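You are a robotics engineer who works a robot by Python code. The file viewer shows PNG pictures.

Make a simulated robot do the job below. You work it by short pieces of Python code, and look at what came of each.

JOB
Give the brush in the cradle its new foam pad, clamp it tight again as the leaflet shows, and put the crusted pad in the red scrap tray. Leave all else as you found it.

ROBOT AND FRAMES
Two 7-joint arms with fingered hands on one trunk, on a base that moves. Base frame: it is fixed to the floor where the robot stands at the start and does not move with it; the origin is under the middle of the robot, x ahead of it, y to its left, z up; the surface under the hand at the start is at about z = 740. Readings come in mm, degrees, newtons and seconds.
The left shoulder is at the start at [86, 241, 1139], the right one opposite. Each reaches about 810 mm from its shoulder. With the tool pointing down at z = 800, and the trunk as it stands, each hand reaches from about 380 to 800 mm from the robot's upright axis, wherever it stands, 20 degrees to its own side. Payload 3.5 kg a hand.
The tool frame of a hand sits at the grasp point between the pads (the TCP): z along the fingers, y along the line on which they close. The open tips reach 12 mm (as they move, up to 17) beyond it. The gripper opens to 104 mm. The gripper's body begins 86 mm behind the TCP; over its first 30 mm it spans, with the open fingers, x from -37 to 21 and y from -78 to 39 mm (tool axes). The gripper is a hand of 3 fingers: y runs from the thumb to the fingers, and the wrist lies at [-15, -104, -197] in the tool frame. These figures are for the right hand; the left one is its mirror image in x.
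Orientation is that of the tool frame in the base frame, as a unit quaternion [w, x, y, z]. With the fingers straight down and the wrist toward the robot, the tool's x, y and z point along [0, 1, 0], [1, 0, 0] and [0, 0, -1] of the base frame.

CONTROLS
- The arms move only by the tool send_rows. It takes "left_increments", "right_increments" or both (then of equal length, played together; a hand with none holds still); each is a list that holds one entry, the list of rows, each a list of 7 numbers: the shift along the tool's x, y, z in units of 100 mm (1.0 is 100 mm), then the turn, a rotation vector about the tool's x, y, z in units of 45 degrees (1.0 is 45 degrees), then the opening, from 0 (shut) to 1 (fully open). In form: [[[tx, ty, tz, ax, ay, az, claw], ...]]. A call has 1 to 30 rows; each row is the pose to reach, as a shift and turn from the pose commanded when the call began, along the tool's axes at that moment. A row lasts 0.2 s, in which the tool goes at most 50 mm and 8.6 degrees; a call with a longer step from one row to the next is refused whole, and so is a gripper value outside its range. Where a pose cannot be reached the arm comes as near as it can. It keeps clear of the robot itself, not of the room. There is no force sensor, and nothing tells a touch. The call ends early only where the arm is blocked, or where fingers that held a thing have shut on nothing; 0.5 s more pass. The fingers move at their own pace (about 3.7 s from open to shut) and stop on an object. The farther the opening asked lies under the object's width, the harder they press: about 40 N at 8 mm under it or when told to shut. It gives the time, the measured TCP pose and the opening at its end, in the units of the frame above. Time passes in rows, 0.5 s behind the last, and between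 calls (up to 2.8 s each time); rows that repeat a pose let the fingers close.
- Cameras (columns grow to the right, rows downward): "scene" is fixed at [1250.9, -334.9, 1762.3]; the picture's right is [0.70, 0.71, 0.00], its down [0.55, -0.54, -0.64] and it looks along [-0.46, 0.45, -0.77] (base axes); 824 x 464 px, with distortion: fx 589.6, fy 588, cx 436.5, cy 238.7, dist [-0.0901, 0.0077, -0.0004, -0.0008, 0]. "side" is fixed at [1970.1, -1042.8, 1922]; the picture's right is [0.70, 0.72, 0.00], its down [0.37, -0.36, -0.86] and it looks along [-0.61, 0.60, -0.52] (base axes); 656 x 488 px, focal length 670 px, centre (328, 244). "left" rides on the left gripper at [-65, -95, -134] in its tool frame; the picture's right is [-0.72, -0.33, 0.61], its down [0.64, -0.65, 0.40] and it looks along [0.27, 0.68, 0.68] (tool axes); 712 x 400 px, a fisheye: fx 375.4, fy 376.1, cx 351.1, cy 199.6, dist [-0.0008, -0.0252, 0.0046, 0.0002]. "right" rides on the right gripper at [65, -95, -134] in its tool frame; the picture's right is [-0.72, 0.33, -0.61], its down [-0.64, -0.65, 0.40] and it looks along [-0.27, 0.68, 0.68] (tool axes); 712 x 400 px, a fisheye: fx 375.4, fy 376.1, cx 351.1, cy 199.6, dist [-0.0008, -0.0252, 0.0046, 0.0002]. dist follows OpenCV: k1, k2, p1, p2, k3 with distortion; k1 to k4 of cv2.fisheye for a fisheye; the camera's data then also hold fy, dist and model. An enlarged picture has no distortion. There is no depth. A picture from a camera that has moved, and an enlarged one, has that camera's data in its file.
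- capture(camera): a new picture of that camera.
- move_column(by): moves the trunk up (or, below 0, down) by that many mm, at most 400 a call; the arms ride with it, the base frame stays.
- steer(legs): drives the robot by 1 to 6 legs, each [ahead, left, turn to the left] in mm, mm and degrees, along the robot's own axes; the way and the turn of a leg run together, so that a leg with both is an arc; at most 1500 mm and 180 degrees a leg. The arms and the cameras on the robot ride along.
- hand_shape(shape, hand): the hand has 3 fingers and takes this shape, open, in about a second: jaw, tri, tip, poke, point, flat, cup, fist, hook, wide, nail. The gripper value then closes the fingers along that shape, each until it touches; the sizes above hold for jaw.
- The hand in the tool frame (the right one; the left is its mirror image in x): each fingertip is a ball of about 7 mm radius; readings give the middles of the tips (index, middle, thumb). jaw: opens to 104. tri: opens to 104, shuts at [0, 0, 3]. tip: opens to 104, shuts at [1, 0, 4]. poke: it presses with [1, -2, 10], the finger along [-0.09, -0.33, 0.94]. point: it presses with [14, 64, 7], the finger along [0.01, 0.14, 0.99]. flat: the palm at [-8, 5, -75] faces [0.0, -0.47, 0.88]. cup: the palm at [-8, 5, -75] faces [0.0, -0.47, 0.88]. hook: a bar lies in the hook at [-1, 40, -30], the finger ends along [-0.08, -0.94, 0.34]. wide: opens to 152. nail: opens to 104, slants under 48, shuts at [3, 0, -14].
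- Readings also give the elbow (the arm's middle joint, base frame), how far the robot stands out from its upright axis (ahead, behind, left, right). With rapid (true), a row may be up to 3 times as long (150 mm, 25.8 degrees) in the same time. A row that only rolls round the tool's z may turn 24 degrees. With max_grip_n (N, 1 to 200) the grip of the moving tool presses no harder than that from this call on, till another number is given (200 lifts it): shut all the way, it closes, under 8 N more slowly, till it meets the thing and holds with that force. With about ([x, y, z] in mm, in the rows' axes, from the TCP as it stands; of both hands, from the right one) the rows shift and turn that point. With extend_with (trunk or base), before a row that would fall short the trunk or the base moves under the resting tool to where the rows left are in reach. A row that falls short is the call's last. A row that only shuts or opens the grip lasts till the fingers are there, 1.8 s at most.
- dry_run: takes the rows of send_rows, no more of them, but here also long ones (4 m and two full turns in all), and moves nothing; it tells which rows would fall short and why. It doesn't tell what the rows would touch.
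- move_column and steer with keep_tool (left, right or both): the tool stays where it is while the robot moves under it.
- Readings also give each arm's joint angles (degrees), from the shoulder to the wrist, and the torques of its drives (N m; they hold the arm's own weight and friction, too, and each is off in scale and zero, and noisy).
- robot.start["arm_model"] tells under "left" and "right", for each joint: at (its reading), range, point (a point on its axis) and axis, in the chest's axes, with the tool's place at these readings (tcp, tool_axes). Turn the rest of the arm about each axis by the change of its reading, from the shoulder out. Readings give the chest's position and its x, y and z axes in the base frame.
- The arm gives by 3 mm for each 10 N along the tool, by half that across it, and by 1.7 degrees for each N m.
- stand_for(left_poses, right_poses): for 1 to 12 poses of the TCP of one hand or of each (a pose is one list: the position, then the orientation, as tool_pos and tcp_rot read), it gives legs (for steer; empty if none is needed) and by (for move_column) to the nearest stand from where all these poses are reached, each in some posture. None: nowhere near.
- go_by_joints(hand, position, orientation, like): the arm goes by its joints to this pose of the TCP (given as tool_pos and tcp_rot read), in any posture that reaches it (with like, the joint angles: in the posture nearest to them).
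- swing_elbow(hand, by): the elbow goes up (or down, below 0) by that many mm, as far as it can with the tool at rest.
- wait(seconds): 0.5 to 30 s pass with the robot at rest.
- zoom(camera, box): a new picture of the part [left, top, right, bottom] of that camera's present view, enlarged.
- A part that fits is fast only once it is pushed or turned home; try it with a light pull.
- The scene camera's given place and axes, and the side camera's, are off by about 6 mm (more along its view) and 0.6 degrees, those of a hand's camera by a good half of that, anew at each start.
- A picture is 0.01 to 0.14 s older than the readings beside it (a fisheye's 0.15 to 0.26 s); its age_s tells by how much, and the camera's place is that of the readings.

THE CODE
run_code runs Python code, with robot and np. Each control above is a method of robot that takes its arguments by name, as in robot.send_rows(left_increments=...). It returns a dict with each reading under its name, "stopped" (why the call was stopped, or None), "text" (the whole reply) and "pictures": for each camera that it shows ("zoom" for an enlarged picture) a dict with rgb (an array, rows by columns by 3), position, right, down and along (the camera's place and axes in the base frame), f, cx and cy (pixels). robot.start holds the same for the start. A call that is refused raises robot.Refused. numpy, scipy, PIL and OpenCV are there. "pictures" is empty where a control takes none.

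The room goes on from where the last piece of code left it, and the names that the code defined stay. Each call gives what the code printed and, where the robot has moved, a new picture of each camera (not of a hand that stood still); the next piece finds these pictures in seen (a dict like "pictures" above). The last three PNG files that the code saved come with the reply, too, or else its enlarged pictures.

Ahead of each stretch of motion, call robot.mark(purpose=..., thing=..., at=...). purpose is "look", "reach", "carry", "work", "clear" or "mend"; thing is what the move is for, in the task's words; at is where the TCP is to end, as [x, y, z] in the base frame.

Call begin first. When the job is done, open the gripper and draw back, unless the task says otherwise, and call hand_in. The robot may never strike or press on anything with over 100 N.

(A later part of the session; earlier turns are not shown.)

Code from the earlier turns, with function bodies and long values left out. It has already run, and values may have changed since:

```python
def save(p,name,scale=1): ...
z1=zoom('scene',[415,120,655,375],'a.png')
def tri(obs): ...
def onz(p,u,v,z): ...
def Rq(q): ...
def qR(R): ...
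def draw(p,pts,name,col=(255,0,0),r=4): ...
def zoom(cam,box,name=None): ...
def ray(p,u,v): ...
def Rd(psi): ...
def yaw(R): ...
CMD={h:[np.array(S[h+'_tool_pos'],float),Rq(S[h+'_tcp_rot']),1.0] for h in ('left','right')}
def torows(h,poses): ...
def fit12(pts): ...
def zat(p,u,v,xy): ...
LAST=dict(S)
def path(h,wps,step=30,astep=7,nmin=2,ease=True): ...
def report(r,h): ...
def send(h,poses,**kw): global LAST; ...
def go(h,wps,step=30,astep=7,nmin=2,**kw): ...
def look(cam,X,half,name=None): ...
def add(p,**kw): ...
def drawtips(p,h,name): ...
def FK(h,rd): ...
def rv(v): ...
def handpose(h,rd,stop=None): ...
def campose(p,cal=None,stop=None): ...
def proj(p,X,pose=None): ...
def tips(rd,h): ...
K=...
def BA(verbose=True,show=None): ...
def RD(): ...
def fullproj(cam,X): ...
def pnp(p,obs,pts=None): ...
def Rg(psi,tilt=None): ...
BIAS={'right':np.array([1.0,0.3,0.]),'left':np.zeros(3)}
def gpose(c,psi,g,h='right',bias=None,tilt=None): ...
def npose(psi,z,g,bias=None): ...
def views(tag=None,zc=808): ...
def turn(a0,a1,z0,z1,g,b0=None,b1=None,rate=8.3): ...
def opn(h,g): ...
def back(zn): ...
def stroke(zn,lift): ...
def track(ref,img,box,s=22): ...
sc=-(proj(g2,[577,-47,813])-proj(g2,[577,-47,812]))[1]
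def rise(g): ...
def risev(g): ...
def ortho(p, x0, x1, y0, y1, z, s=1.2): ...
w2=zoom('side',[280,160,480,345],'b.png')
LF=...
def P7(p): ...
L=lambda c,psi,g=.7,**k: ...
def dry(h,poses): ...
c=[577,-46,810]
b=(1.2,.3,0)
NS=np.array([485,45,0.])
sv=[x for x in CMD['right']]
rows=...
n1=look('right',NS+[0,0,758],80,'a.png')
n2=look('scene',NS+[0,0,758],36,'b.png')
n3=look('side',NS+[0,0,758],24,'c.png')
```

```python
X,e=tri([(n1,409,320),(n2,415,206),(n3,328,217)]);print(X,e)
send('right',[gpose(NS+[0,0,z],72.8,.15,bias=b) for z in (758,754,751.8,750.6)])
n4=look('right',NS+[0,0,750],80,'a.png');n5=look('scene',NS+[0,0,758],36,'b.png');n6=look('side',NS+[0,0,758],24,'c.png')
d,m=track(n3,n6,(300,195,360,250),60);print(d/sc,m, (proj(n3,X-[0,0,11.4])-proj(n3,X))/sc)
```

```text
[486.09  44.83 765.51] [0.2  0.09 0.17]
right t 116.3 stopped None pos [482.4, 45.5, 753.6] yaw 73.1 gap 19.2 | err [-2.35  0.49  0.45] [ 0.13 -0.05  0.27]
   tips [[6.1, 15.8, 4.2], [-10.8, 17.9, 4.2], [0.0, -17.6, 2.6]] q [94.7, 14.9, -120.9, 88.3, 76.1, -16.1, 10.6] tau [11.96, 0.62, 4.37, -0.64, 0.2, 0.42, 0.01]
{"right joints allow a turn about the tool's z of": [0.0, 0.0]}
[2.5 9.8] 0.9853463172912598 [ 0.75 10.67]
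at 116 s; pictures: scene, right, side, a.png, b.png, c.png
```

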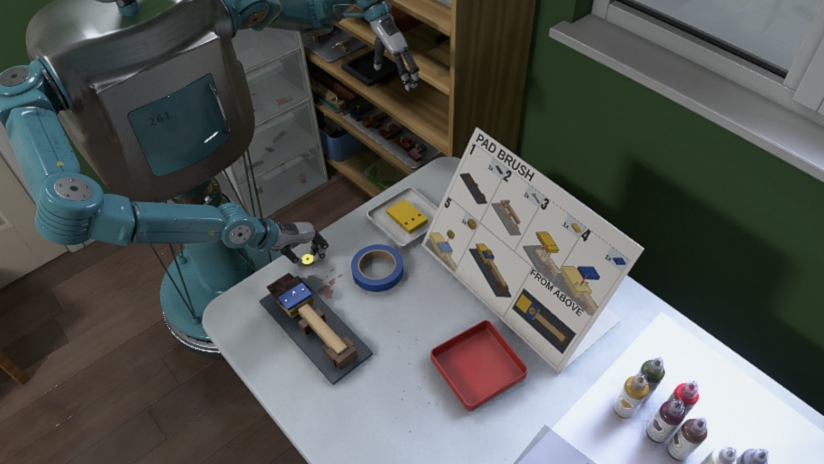

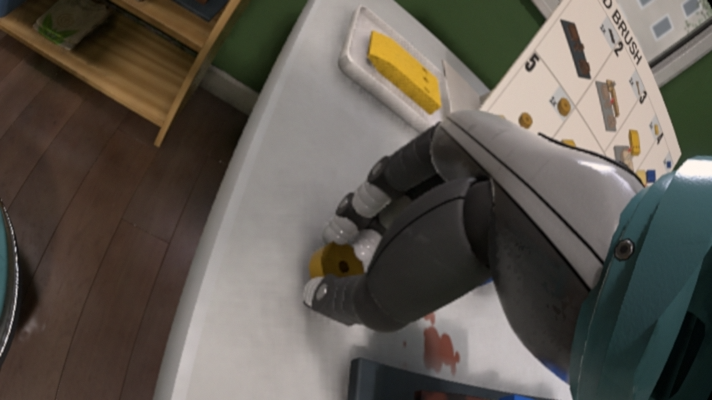

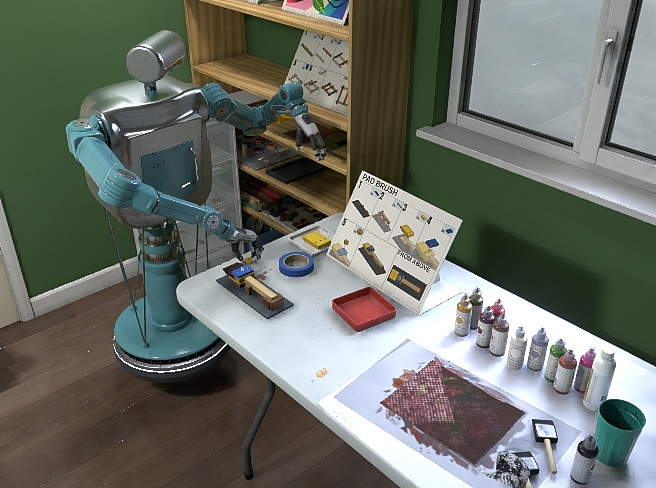

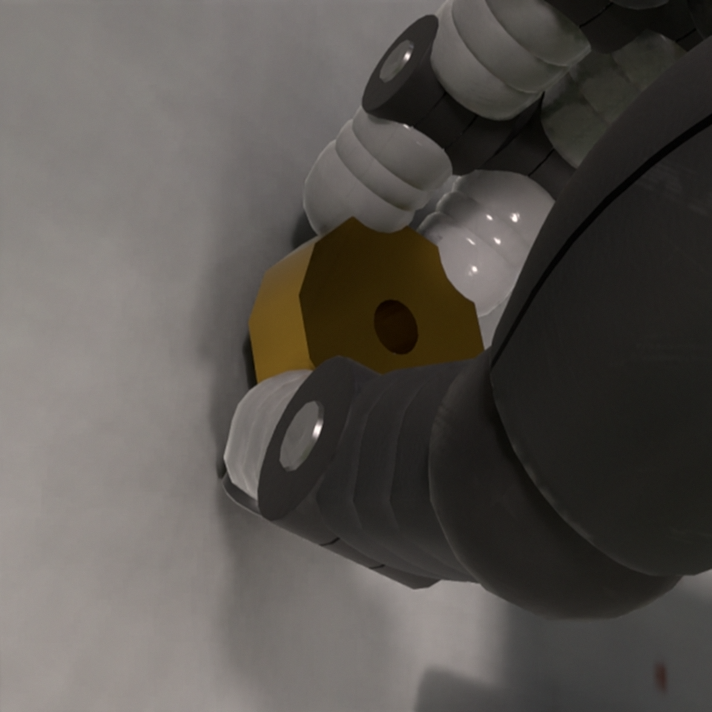

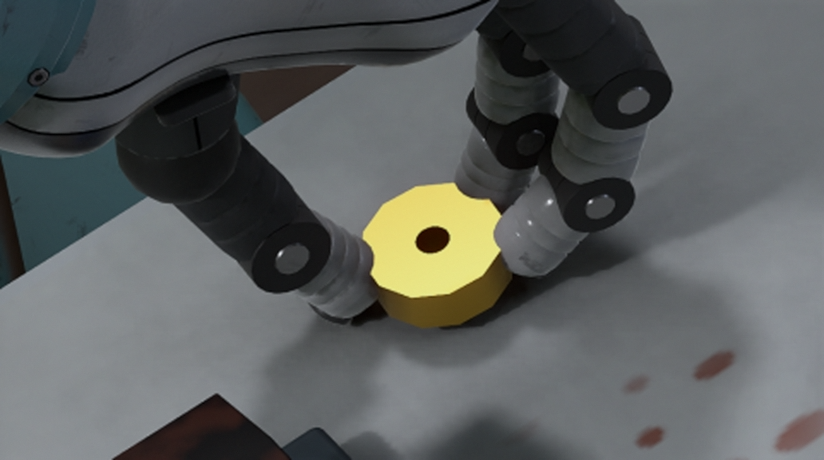

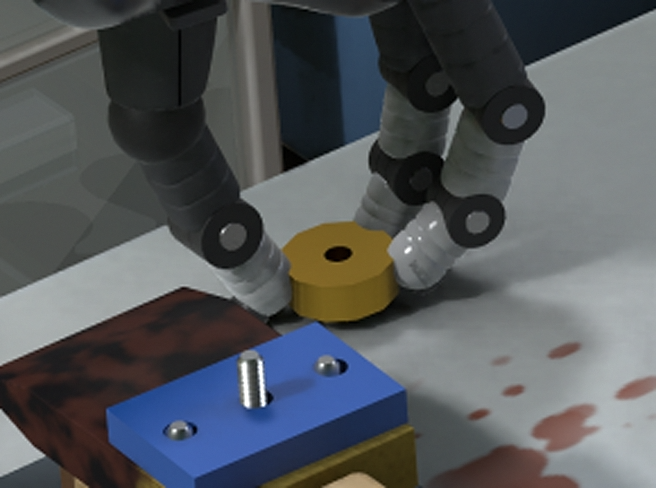

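```python
def chain(h,first,wps,**k):
    sv=list(CMD[h]);CMD[h]=list(first[-1]);r=list(first)+path(h,wps,**k);CMD[h]=sv;return r
robot.mark(purpose='clear',thing='thumb nut',at=[500,-200,880])
send('right',[gpose(NS+[0,0,750.6],72.8,.38,bias=b),gpose(NS+[0,0,758],72.8,.40,bias=b),gpose(NS+[0,0,778],72.8,.44,bias=b)])
robot.mark(purpose='reach',thing='blue clamp plate',at=[577,-46,798])
rr=path('right',[gpose([485,20,845],70,.55),gpose([490,-90,880],62,.72),gpose([500,-210,880],50,.72)],step=30)
ll=path('left',[L([490,150,890],-60,.76)],step=30)
send(None,{'right':rr,'left':ll})
u1=look('left',[577,-46,800],45,'a.png');u2=look('right',[577,-46,800],55,'b.png');u3=look('left',[520,50,750],70,'c.png')
```

```text
right t 118.4 stopped None pos [483.0, 43.7, 781.0] yaw 73.1 gap 44.8 | err [-1.75 -1.31  0.45] [ 0.02 -0.03  0.27]
   tips [[5.8, 30.3, 3.7], [-10.7, 30.6, 4.1], [-0.1, -30.8, 3.3]] q [97.9, 16.5, -119.6, 91.8, 77.7, -18.4, 10.9] tau [12.14, 0.0, 5.26, -0.94, 0.26, 0.65, 0.0]
{"right joints allow a turn about the tool's z of": [0.0, 0.0]}
right t 121.6 stopped None pos [498.9, -210.4, 881.8] yaw 49.8 gap 76.1 | err [-0.65 -1.   -0.75] [ 0.11  0.26 -0.16]
   tips [[6.2, 43.1, 3.9], [-10.7, 45.5, 4.3], [0.7, -45.4, 3.0]] q [114.0, 62.6, -120.3, 114.6, 87.2, -29.5, 1.5] tau [9.53, -1.62, 5.46, -0.65, 0.2, 0.57, 0.06]
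left t 121.6 stopped None pos [491.0, 150.1, 892.0] yaw -60.2 gap 79.8 | err [ 2.48  0.14 -0.55] [ 0.12  0.4  -0.21]
   tips [[-5.1, 46.4, 4.0], [10.8, 47.5, 4.4], [-0.3, -48.5, 3.5]] q [49.3, 42.3, -34.4, 113.6, 70.3, -75.5, -12.7] tau [9.47, 3.52, 5.42, 3.07, 0.25, 0.77, -0.02]
{"left joints allow a turn about the tool's z of": [170.0, -80.0], "right joints allow a turn about the tool's z of": [0.0, 0.0]}
at 122 s; pictures: scene, right, left, side, a.png, b.png, c.png
```

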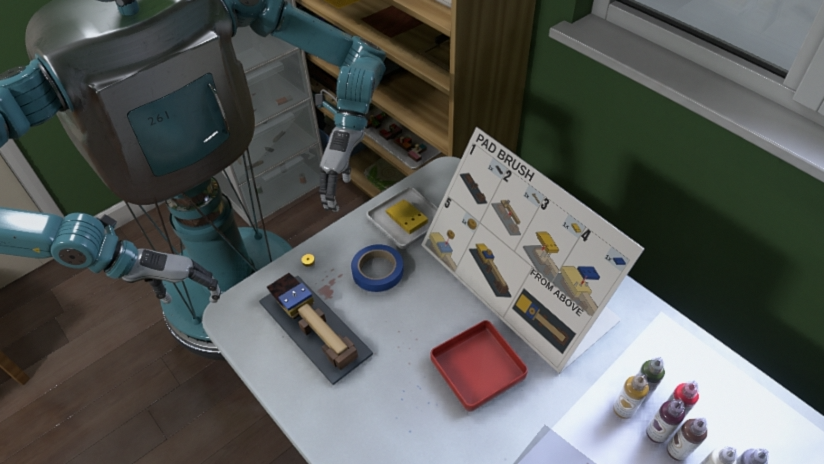

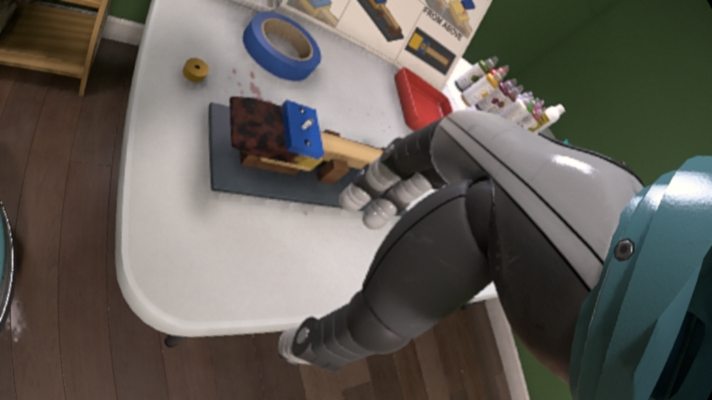

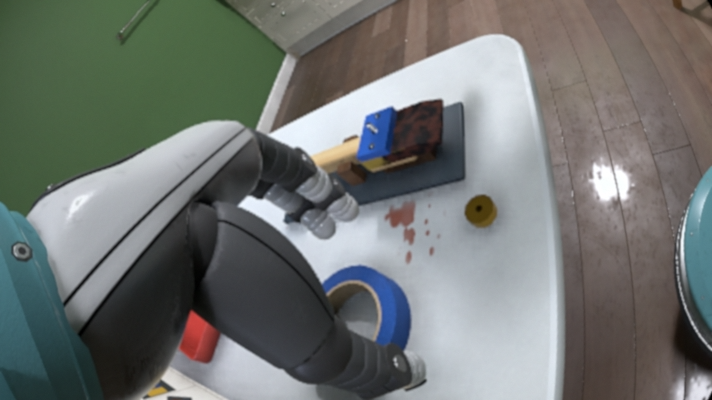

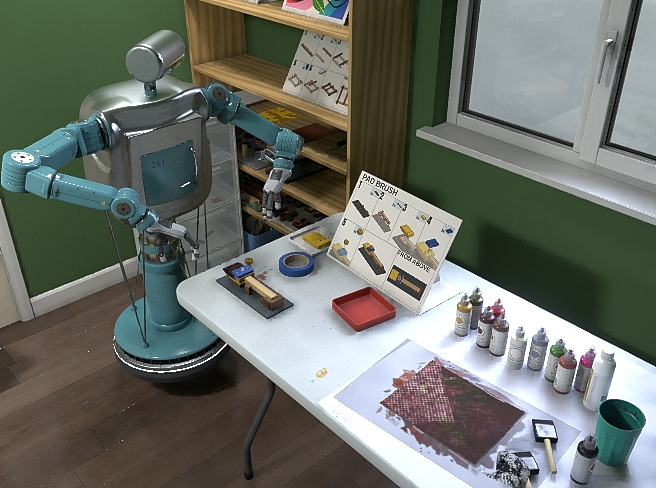

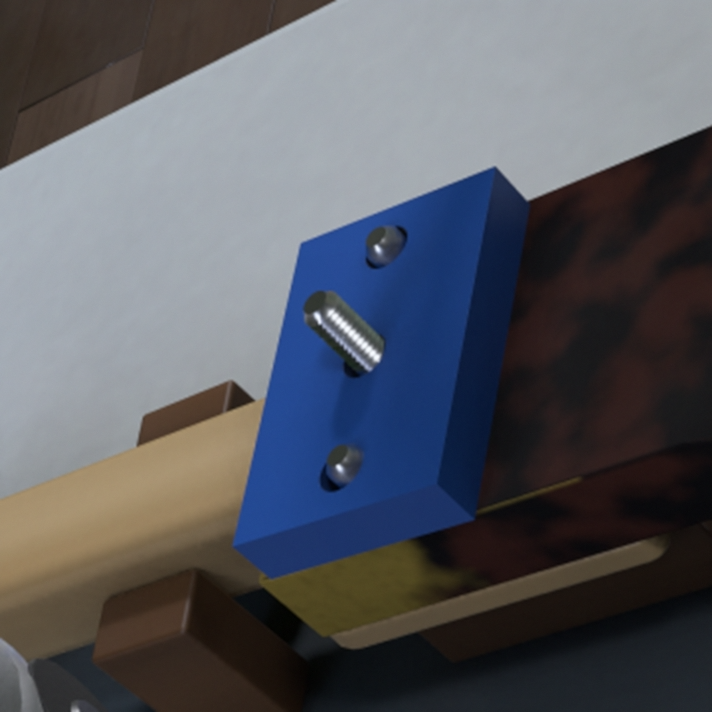

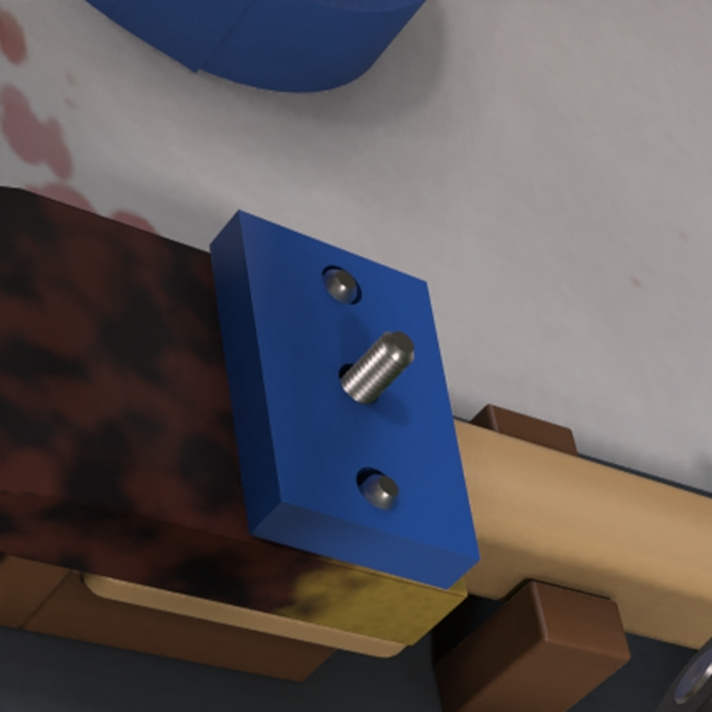

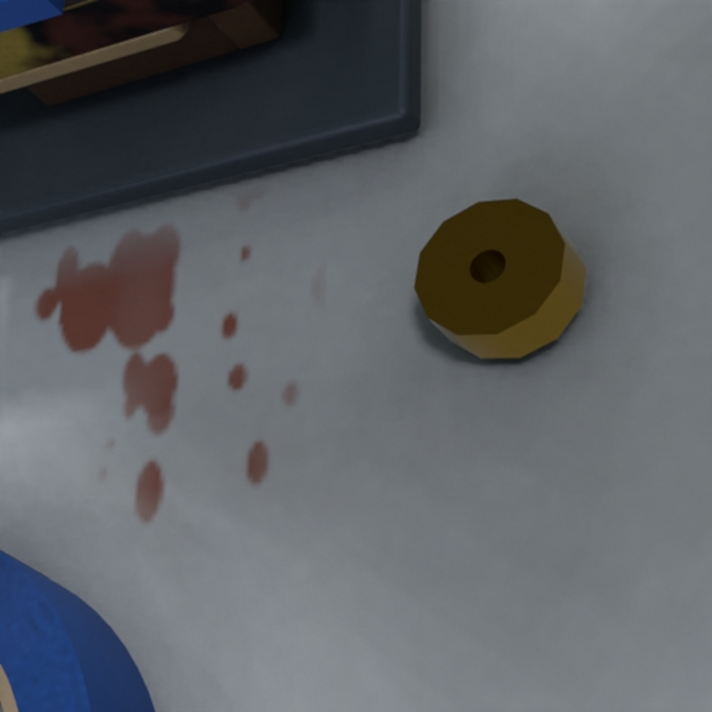

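```python
u4=look('scene',[577,-47,795],30,'a.png');u5=look('side',[560,-25,785],26,'b.png');u6=look('scene',[510,45,750],36,'c.png')
```

```text
at 122 s; pictures: a.png, b.png, c.png
```

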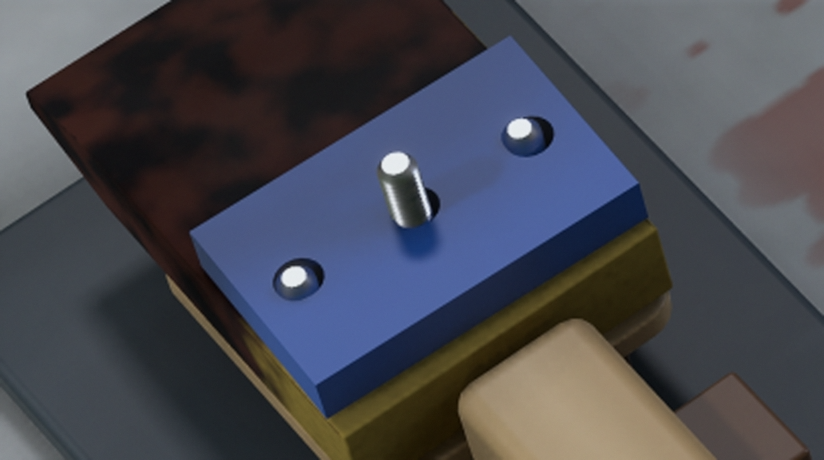

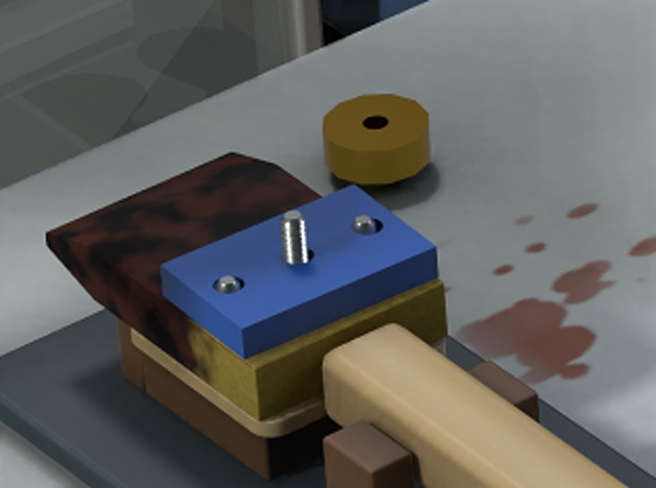

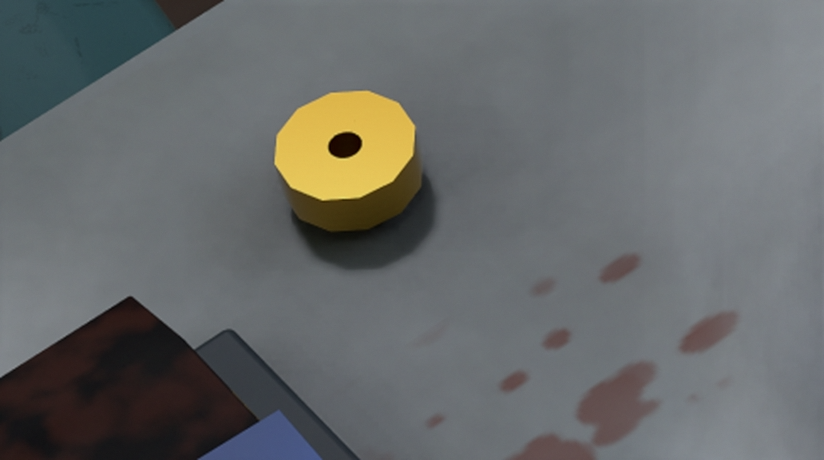

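```python
u7=look('right',[510,45,750],45,'a.png');u8=look('left',tips(LAST,'left')[0],45);drawtips(u8,'left','b.png');u9=look('scene',CMD['left'][0],50);drawtips(u9,'left','c.png')
```

```text
at 122 s; pictures: a.png, b.png, c.png
```

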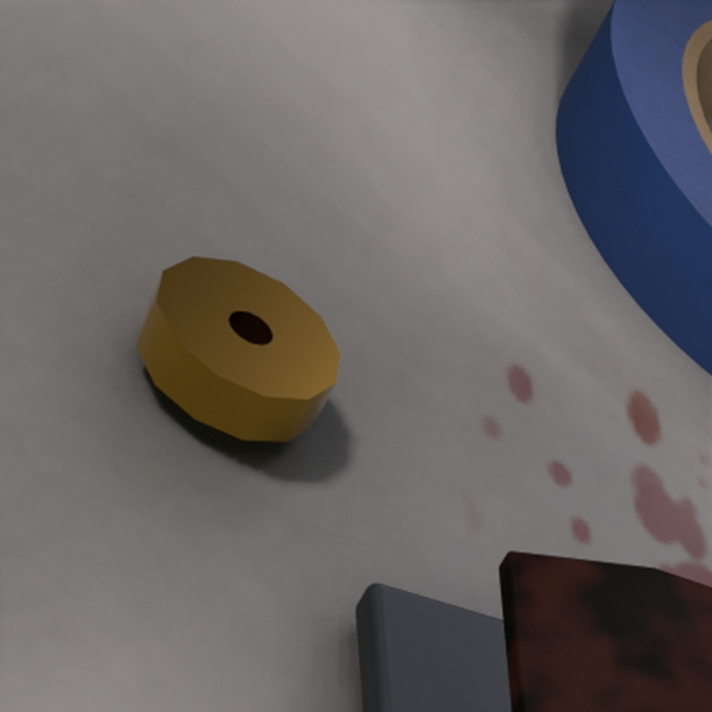

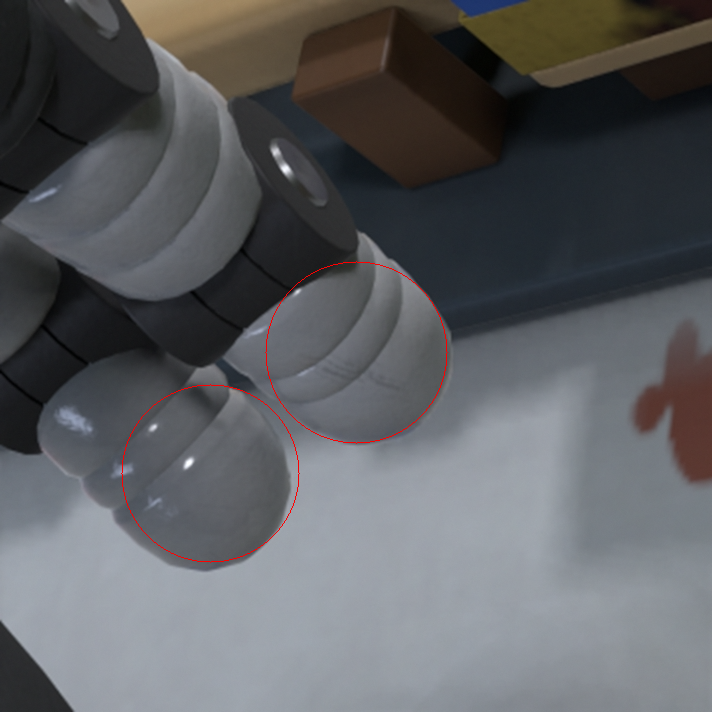

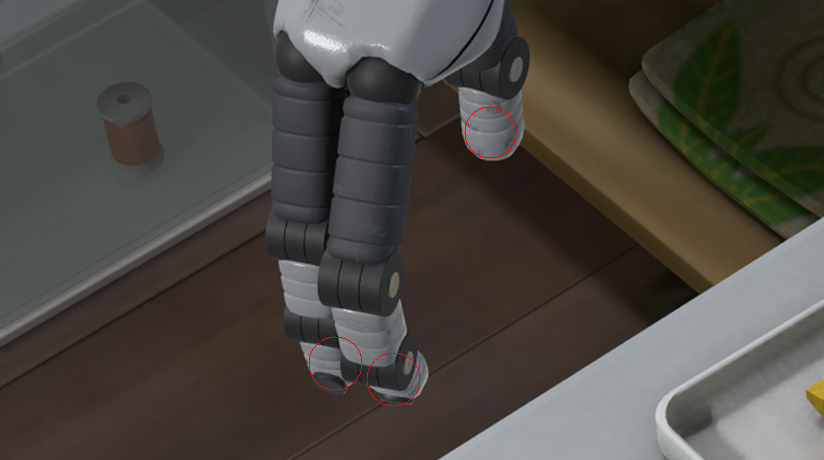

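```python
add(u1,qa=(234,546),qb=(437,484),qc=(301,243),qd=(494,167),pL=(338,457),pR=(378,237),st=(316,302))
add(u2,qa=(427,281),qb=(240,210),qc=(480,558),qd=(281,501),pL=(344,279),pR=(386,485),st=(402,342))
add(u4,qa=(640,184),qb=(510,36),qc=(317,383),qd=(191,232),pL=(519,128),pR=(294,276),st=(396,162))
add(u5,qa=(437,246),qb=(354,184),qc=(242,327),qd=(161,265),pL=(364,219),pR=(226,279),st=(292,215),nutT=(375,122),spot1=(535,247),spot2=(504,269),spot3=(582,210))
add(u3,nutT=(487,266),spot1=(237,376),spot2=(229,324),spot3=(257,461))
add(u6,nutT=(345,144),spot1=(556,339),spot2=(514,381),spot3=(620,267))
add(u7,nutT=(251,327),spot1=(559,473),spot2=(581,529),spot3=(519,383))
K+=[(u8,'left',0,361,352,.7),(u8,'left',1,203,481,.7),(u9,'left',2,493,132,1.2),(u9,'left',1,399,378,1.2)]
K=[k if k[2]!=2 else k[:5]+(max(k[5],2.5),) for k in K]
P=BA(show=['qa','qb','qc','qd','pL','pR','st','nutT','spot1','spot2','spot3','h1','h2','h3','c1','c2','c3','nut'])
PC=(P['qa']+P['qb']+P['qc']+P['qd'])/4;d=P['qa']+P['qb']-P['qc']-P['qd'];print(PC,np.degrees(np.arctan2(d[1],d[0])),np.linalg.norm(d)/2)
d=P['pL']-P['pR'];print(np.degrees(np.arctan2(d[1],d[0])),d)
print('plate bottom',zat(u1,474,519,P['qb'][:2]),zat(u2,253,534,P['qd'][:2]))
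```

```text
scene [ 5.12 -8.61  1.13  0.27  0.7   0.56] [2.89 2.91 2.35 0.13 0.13 0.11]
side [-1.82  3.43 -1.33 -0.    0.01 -0.16] [3.91 4.09 4.82 0.11 0.1  0.14]
right [ 3.54  1.89 -6.55 -0.05 -0.17 -0.11] [0.65 0.68 0.73 0.15 0.15 0.12]
left [-1.31 -3.68  3.8  -0.13 -0.24 -0.25] [0.9  0.91 1.   0.19 0.19 0.16]
('left', 0.0) [ 0.23 -0.17 -0.08 -0.08 -0.1  -0.11]
('left', 121.6) [-0.21  0.74  0.19 -0.   -0.07  0.27]
('right', 0.0) [-0.48 -0.35  0.1   0.06  0.18 -0.03]
('right', 2.1) [-0.29  0.53  0.09 -0.14  0.16  0.13]
('right', 3.8) [ 0.06 -0.54  0.01  0.02  0.04  0.07]
('right', 5.1) [-0.24  1.22 -0.14 -0.07  0.03 -0.05]
('right', 121.6) [-0.43  0.8  -0.41  0.19 -0.01 -0.23]
h1 [568.01 267.6  760.53] [0.63 0.69 0.84] sc0.60 le0.25 ri0.07
h2 [569.31 287.65 760.21] [0.65 0.71 0.84] sc0.42 le0.29 ri0.18
h3 [570.58 307.45 760.38] [0.68 0.73 0.84] sc0.33 le0.13 ri0.04
c1 [587.94 258.77 760.24] [0.78 0.78 1.05] sc0.70 le0.54 ri1.31
c2 [591.63 313.7  760.13] [0.69 0.75 0.86] sc0.20 le0.31 ri0.08
c3 [498.14 264.82 752.91] [0.63 0.65 0.82] sc0.11 le0.30 ri0.17
nut [576.17 -47.25 812.81] [0.42 0.47 0.6 ] sc0.34 si0.65 ri0.06 ri0.09 ri0.07
spot1 [545.16  50.28 741.9 ] [0.46 0.48 0.65] sc0.15 si0.25 ri0.24 si0.20 le0.08 sc0.18 ri0.21
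spot2 [547.5   38.12 741.76] [0.46 0.47 0.65] sc0.07 si0.42 ri0.06 ri0.05 si0.28 le0.36 sc0.05 ri0.08
qa [596.93 -19.41 798.65] [0.45 0.46 0.6 ] le0.28 ri0.23 sc0.43 si0.28
qb [561.34 -16.5  798.57] [0.42 0.46 0.58] le0.15 ri0.21 sc0.20 si0.08
qc [592.12 -74.81 798.53] [0.46 0.48 0.63] le0.11 ri0.24 sc0.41 si0.05
qd [556.7  -71.91 798.27] [0.44 0.48 0.61] le0.14 ri0.07 sc0.29 si0.15
pL [577.53 -26.37 800.45] [0.43 0.46 0.59] le0.05 ri0.06 sc0.13 si0.28
pR [575.31 -66.25 800.31] [0.44 0.47 0.61] le0.09 ri0.11 sc0.24 si0.16
st [576.46 -46.48 810.41] [0.43 0.46 0.59] le0.05 ri0.13 sc0.49 si0.10
nutT [487.25  45.76 755.09] [0.47 0.48 0.64] si0.05 le0.21 sc0.14 ri0.11
spot3 [540.15  69.73 741.97] [0.48 0.5  0.66] si0.36 le0.16 sc0.39 ri0.18
['scr0 1.5', 'scr1 0.9', 'scr2 1.2', 'scl0 0.3', 'scl1 0.8', 'scl2 1.3', 'sir0 2.4', 'sir1 0.9', 'sir2 1.6', 'sil2 1.7', 'sil0 0.4', 'sil1 0.4', 'rir0 0.6', 'rir1 1.5', 'lel0 1.0', 'lel1 1.2', 'rir2 3.7', 'scr2 0.7', 'scr2 1.9', 'sir2 1.6', 'rir0 0.7', 'rir1 0.6', 'rir2 3.7', 'lel0 0.9', 'lel1 1.7', 'scl2 0.9', 'scl1 0.6']
[576.77 -45.66 798.5 ] 85.1263907780375 55.59958488261002
86.81659883284993 [ 2.22 39.88  0.14]
plate bottom [561.34 -16.5  789.64] [556.97 -72.17 789.87]
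at 122 s; pictures: none, as the robot has not moved
```

```python
BIAS['left']=np.array([-1.8,-.6,.3])
PC=np.array([576.75,-45.7,0])
go('left',[L([570,-30,850],-90,.72),L(PC+[0,0,815],-94.9,.68)],step=25)
u10=look('left',[577,-46,800],80,'a.png')
u11=look('right',[577,-46,805],70,'b.png')
```

```text
left t 124.2 stopped None pos [575.0, -46.4, 818.2] yaw -94.8 gap 70.4 | err [ 1.29 -0.91  0.35] [0.14 0.03 0.08]
   tips [[-5.9, 42.7, 4.3], [10.8, 42.4, 4.1], [-0.2, -42.1, 3.6]] q [71.0, -1.6, -48.9, 45.1, 77.3, -74.4, -64.9] tau [13.94, -2.07, 3.18, 4.05, 0.54, 0.34, -0.1]
{"left joints allow a turn about the tool's z of": [10.0, -150.0]}
at 124 s; pictures: scene, left, side, a.png, b.png
```

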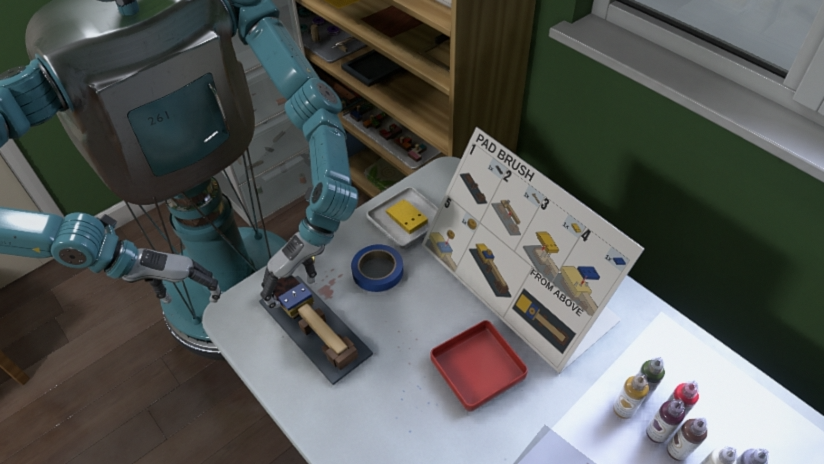

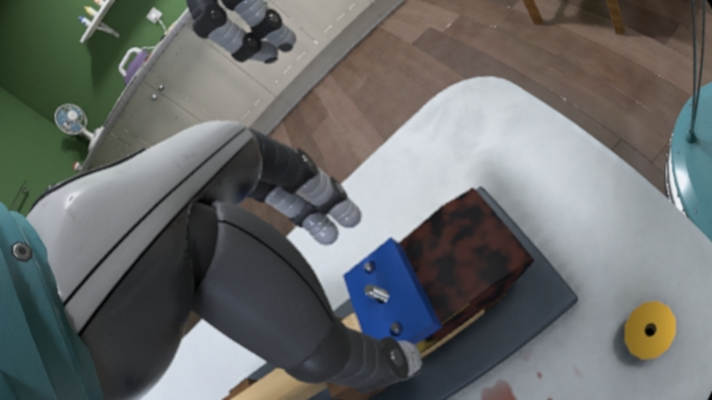

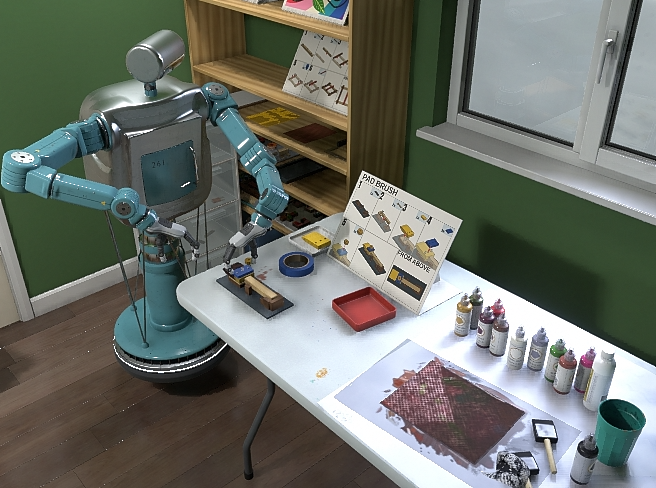

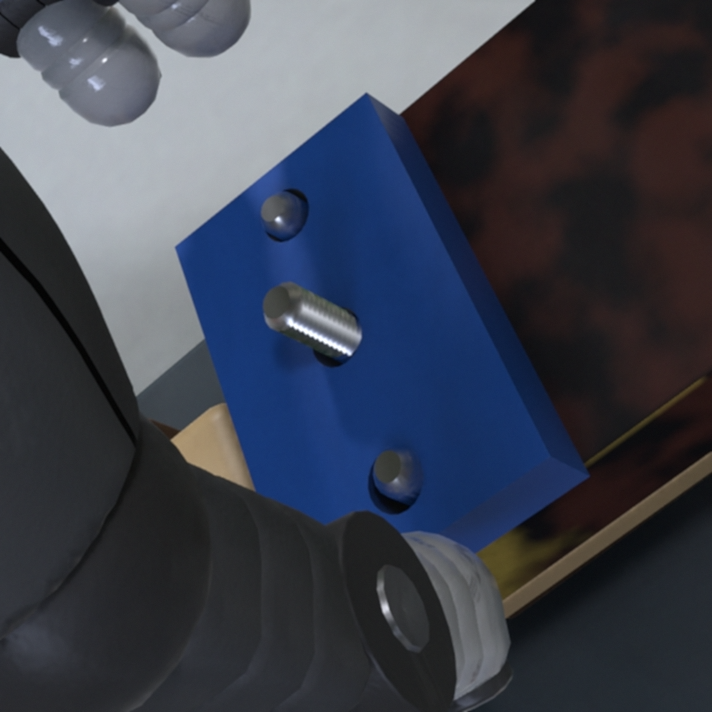

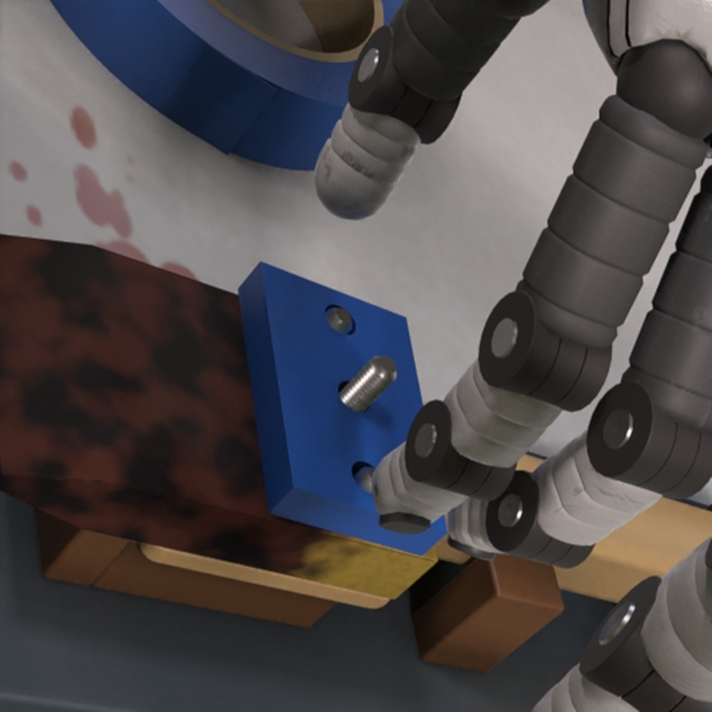

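```python
o=dict(qb=(549,455),qc=(176,247),qd=(366,93),pL=(387,466),pR=(273,208),st=(276,302));add(u10,**o)
t,R=pnp(u10,o)
print('thumb',tri([(u10,440,612),(u11,353,181)]),tips(LAST,'left'))
e=t-CMD['left'][0];BIAS['left']=-e;print(BIAS)
assert np.abs(e).max()<3
send('left',[L(PC+[0,0,z],-94.9,g) for z,g in ((811,.67),(803,.65),(797.5,.64),(795.4,.63),(795.4,.63),(795.4,.42))],max_grip_n=10)
u12=look('left',[577,-46,800],85,'a.png');u13=look('right',[577,-46,800],60,'b.png');u14=look('side',[577,-47,810],24,'c.png')
```

```text
stop corr [-2.26  0.3  -0.13 -0.08  0.   -0.1 ] rms 0.11890222111154693 true [572.74 -46.1  818.07] yaw -94.91579883505284 vs cmd [-0.98 -0.61  0.22]
thumb (array([574.71,  -3.68, 814.4 ]), array([1.03, 1.03])) [[563.18 -88.34 817.1 ]
 [579.85 -89.46 817.26]
 [576.11  -4.54 811.23]]
{'right': array([1. , 0.3, 0. ]), 'left': array([ 0.98,  0.61, -0.22])}
left t 126.2 stopped None pos [576.5, -45.4, 797.8] yaw -94.6 gap 51.9 | err [ 0.01 -1.12  0.07] [0.26 0.15 0.3 ]
   tips [[-6.1, 34.1, 3.9], [11.6, 34.8, 4.3], [-0.3, -31.7, 3.4]] q [71.9, -1.7, -53.0, 41.1, 81.5, -71.3, -68.0] tau [14.98, -1.34, 3.42, 3.4, 0.29, 0.05, -0.1]
{"left joints allow a turn about the tool's z of": [10.0, -150.0]}
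at 126 s; pictures: scene, left, side, a.png, b.png, c.png
```

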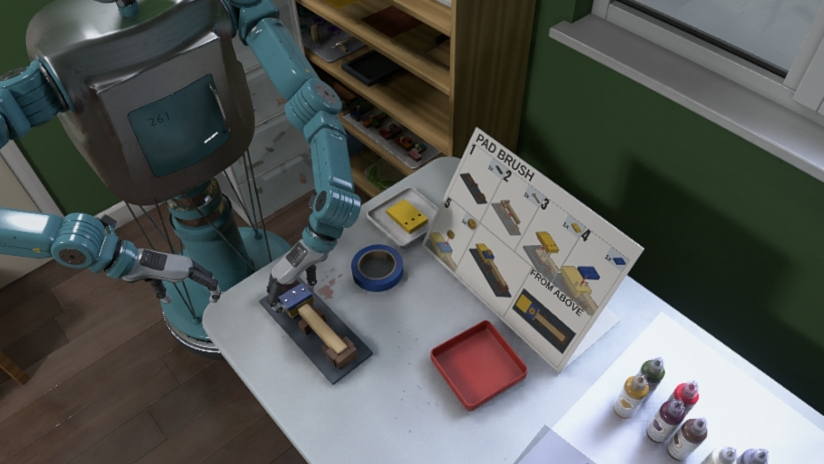

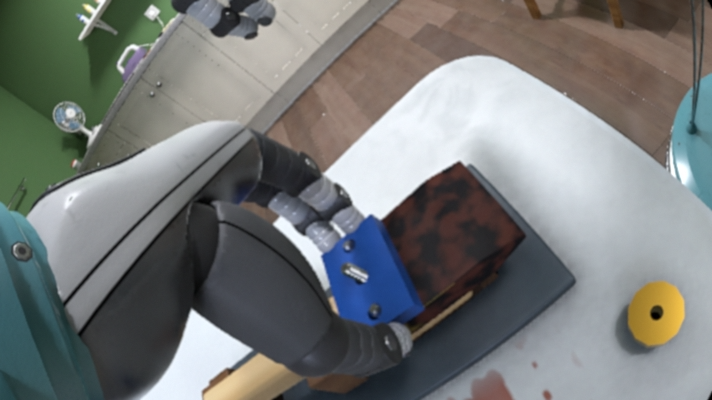

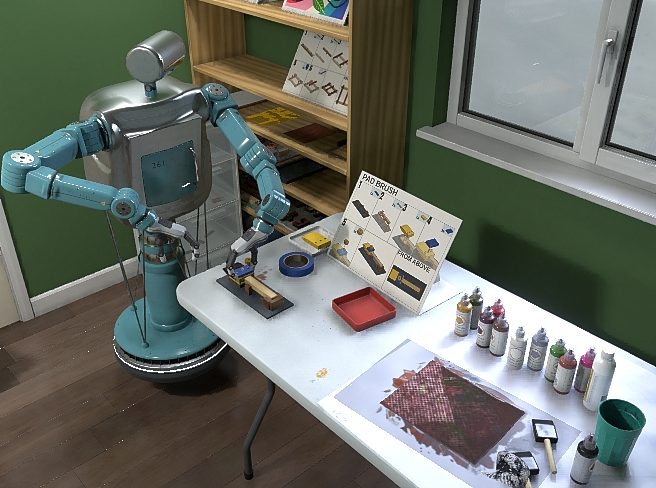

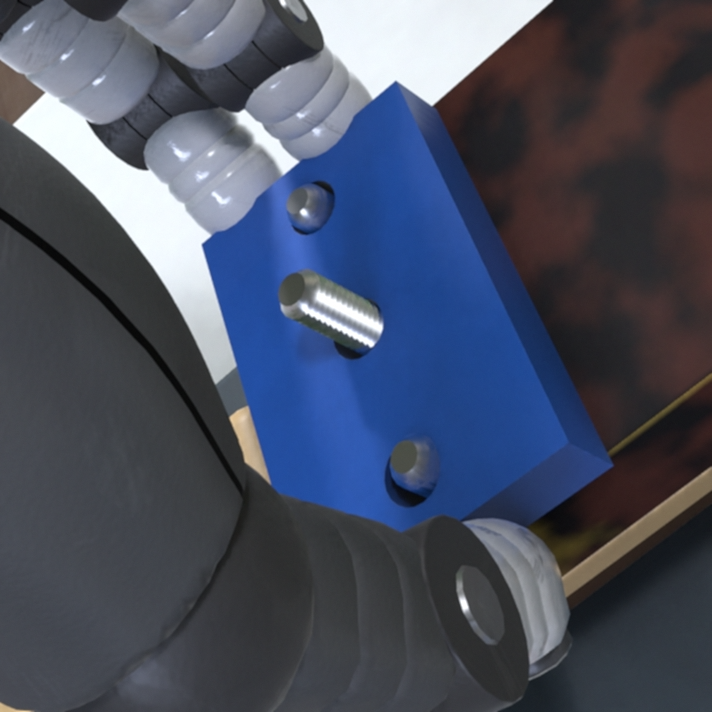

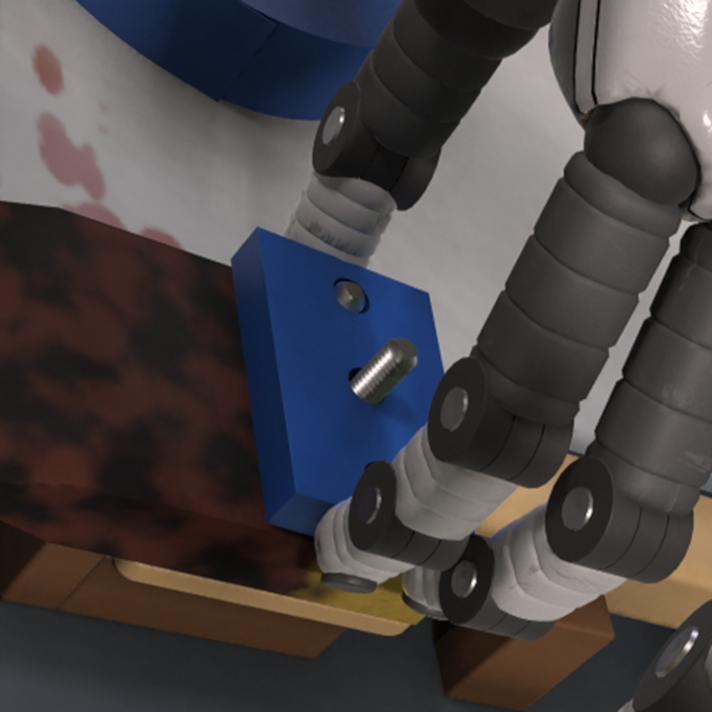

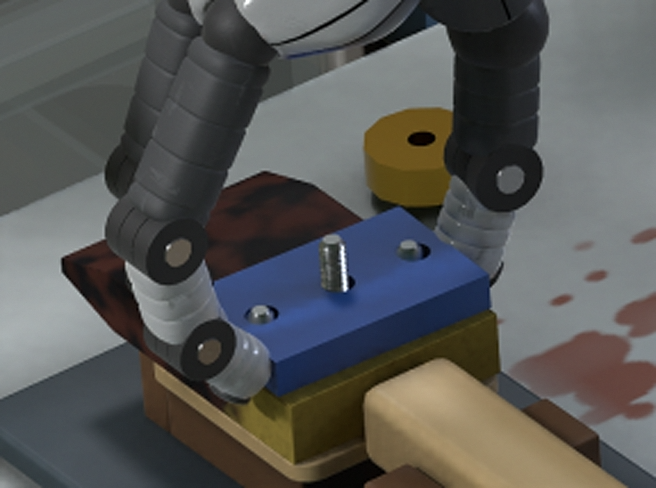

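```python
o=dict(pL=(404,456),pR=(297,201),st=(292,290));add(u12,**o);t,R=pnp(u12,o)
PS=np.array([492,135,0.])
robot.mark(purpose='carry',thing='blue clamp plate, to a clear spot on the table',at=[492,135,751])
send('left',[L(PC+[-.2,-.4,z],a,.42) for z,a in ((797,-94.2),(800,-93.5),(804,-93.3),(809,-93.3),(815,-93.3),(821,-93.3),(825,-93.3))])
u15=look('left',[577,-46,820],95,'a.png');u16=look('right',[577,-46,810],60,'b.png');u17=look('side',[577,-47,810],24,'c.png')
```

```text
stop corr [-0.29  1.13 -0.15  0.05 -0.01 -0.15] rms 0.17366661149139834 true [576.21 -44.27 797.65] yaw -94.73624428893562 vs cmd [-0.29  0.01 -0.08]
left t 128.1 stopped None pos [575.8, -42.9, 826.6] yaw -93.3 gap 51.2 | err [-0.47  1.81 -0.73] [ 0.26 -0.02 -0.03]
   tips [[-5.5, 32.4, 3.9], [10.9, 34.2, 3.3], [0.1, -32.5, 3.0]] q [72.7, 0.6, -52.6, 48.0, 80.6, -73.0, -61.5] tau [15.24, -2.4, 3.72, 3.83, 0.68, 0.26, -0.03]
{"left joints allow a turn about the tool's z of": [10.0, -150.0]}
at 128 s; pictures: scene, left, side, a.png, b.png, c.png
```

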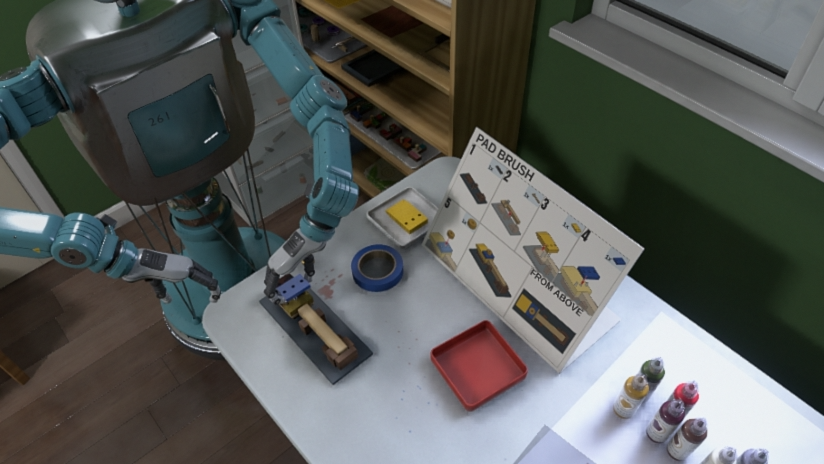

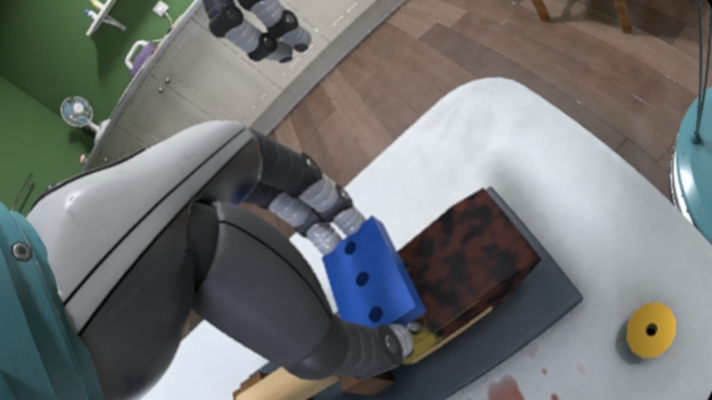

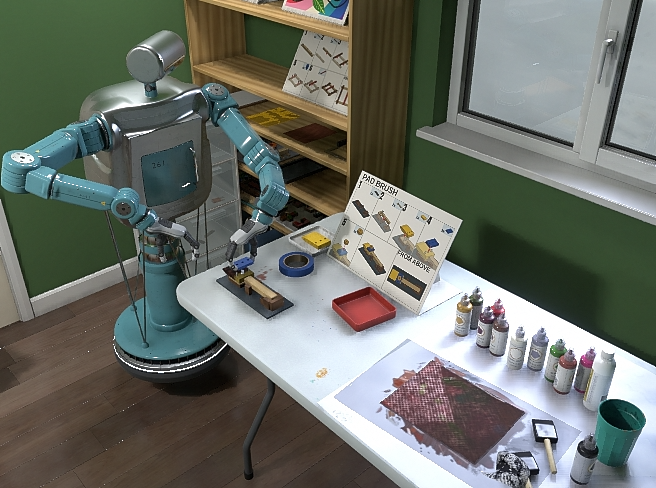

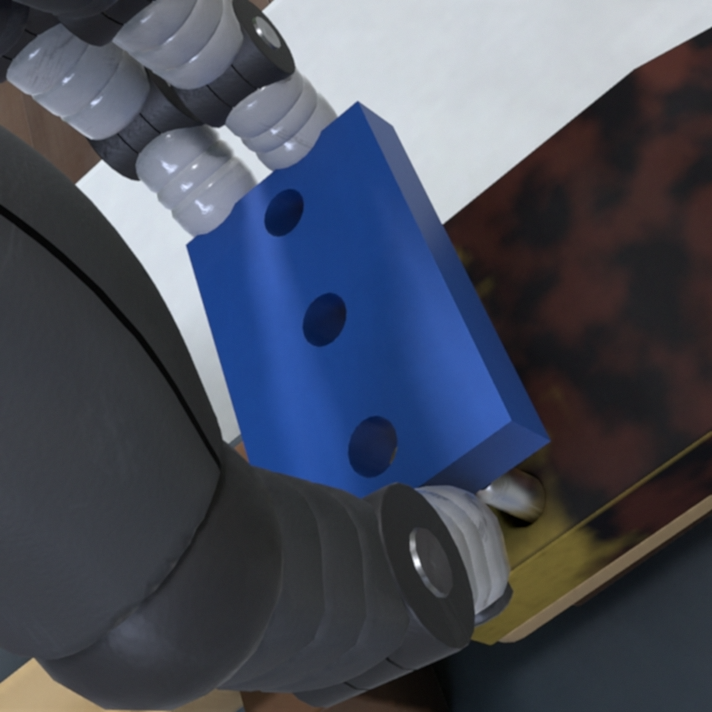

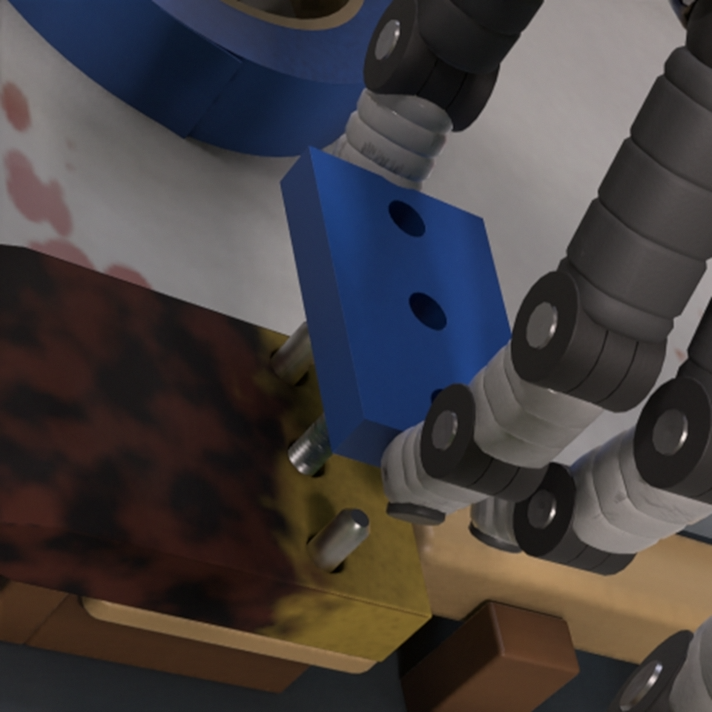

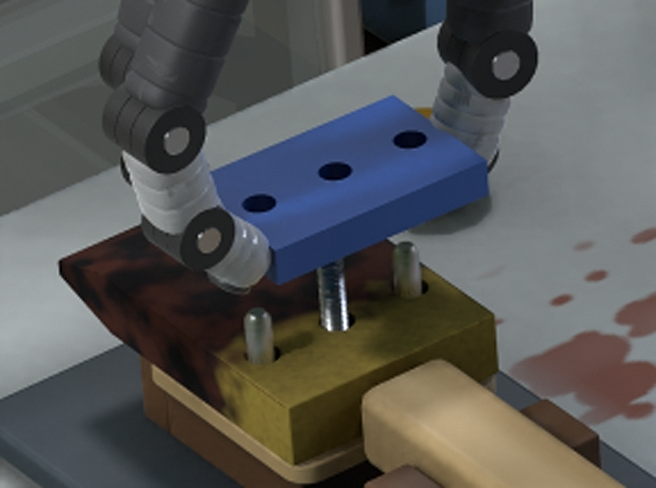

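```python
rows=path('left',[L([545,30,832],-92,.42),L([497,125,795],-90,.42,tilt=-3.5),L(PS+[0,0,760],-90,.42,tilt=-2.5)],step=25)
rows+=[L(PS+[0,0,z],-90,.42,tilt=-2.5) for z in (754,750.5,748.6)]
r=dry('left',rows)
assert 'every' in r['text']
send('left',rows)
u18=look('left',PS+[0,0,748],95,'a.png');u19=look('right',PS+[0,0,748],45,'b.png');u20=look('side',PS+[0,0,750],24,'c.png')
```

```text
every row is in reach
left t 131.1 stopped None pos [493.0, 136.9, 754.1] yaw -90.0 gap 51.2 | err [1.32 0.68 3.15] [ 0.09  0.   -0.  ]
   tips [[-5.5, 32.4, 3.9], [11.4, 33.1, 3.5], [-0.7, -33.5, 2.8]] q [49.9, 34.0, -48.0, 85.9, 82.8, -71.2, -59.5] tau [9.06, 1.78, 3.05, 2.36, 0.05, 0.24, -0.1]
{"left joints allow a turn about the tool's z of": [130.0, -160.0]}
at 131 s; pictures: scene, left, side, a.png, b.png, c.png
```

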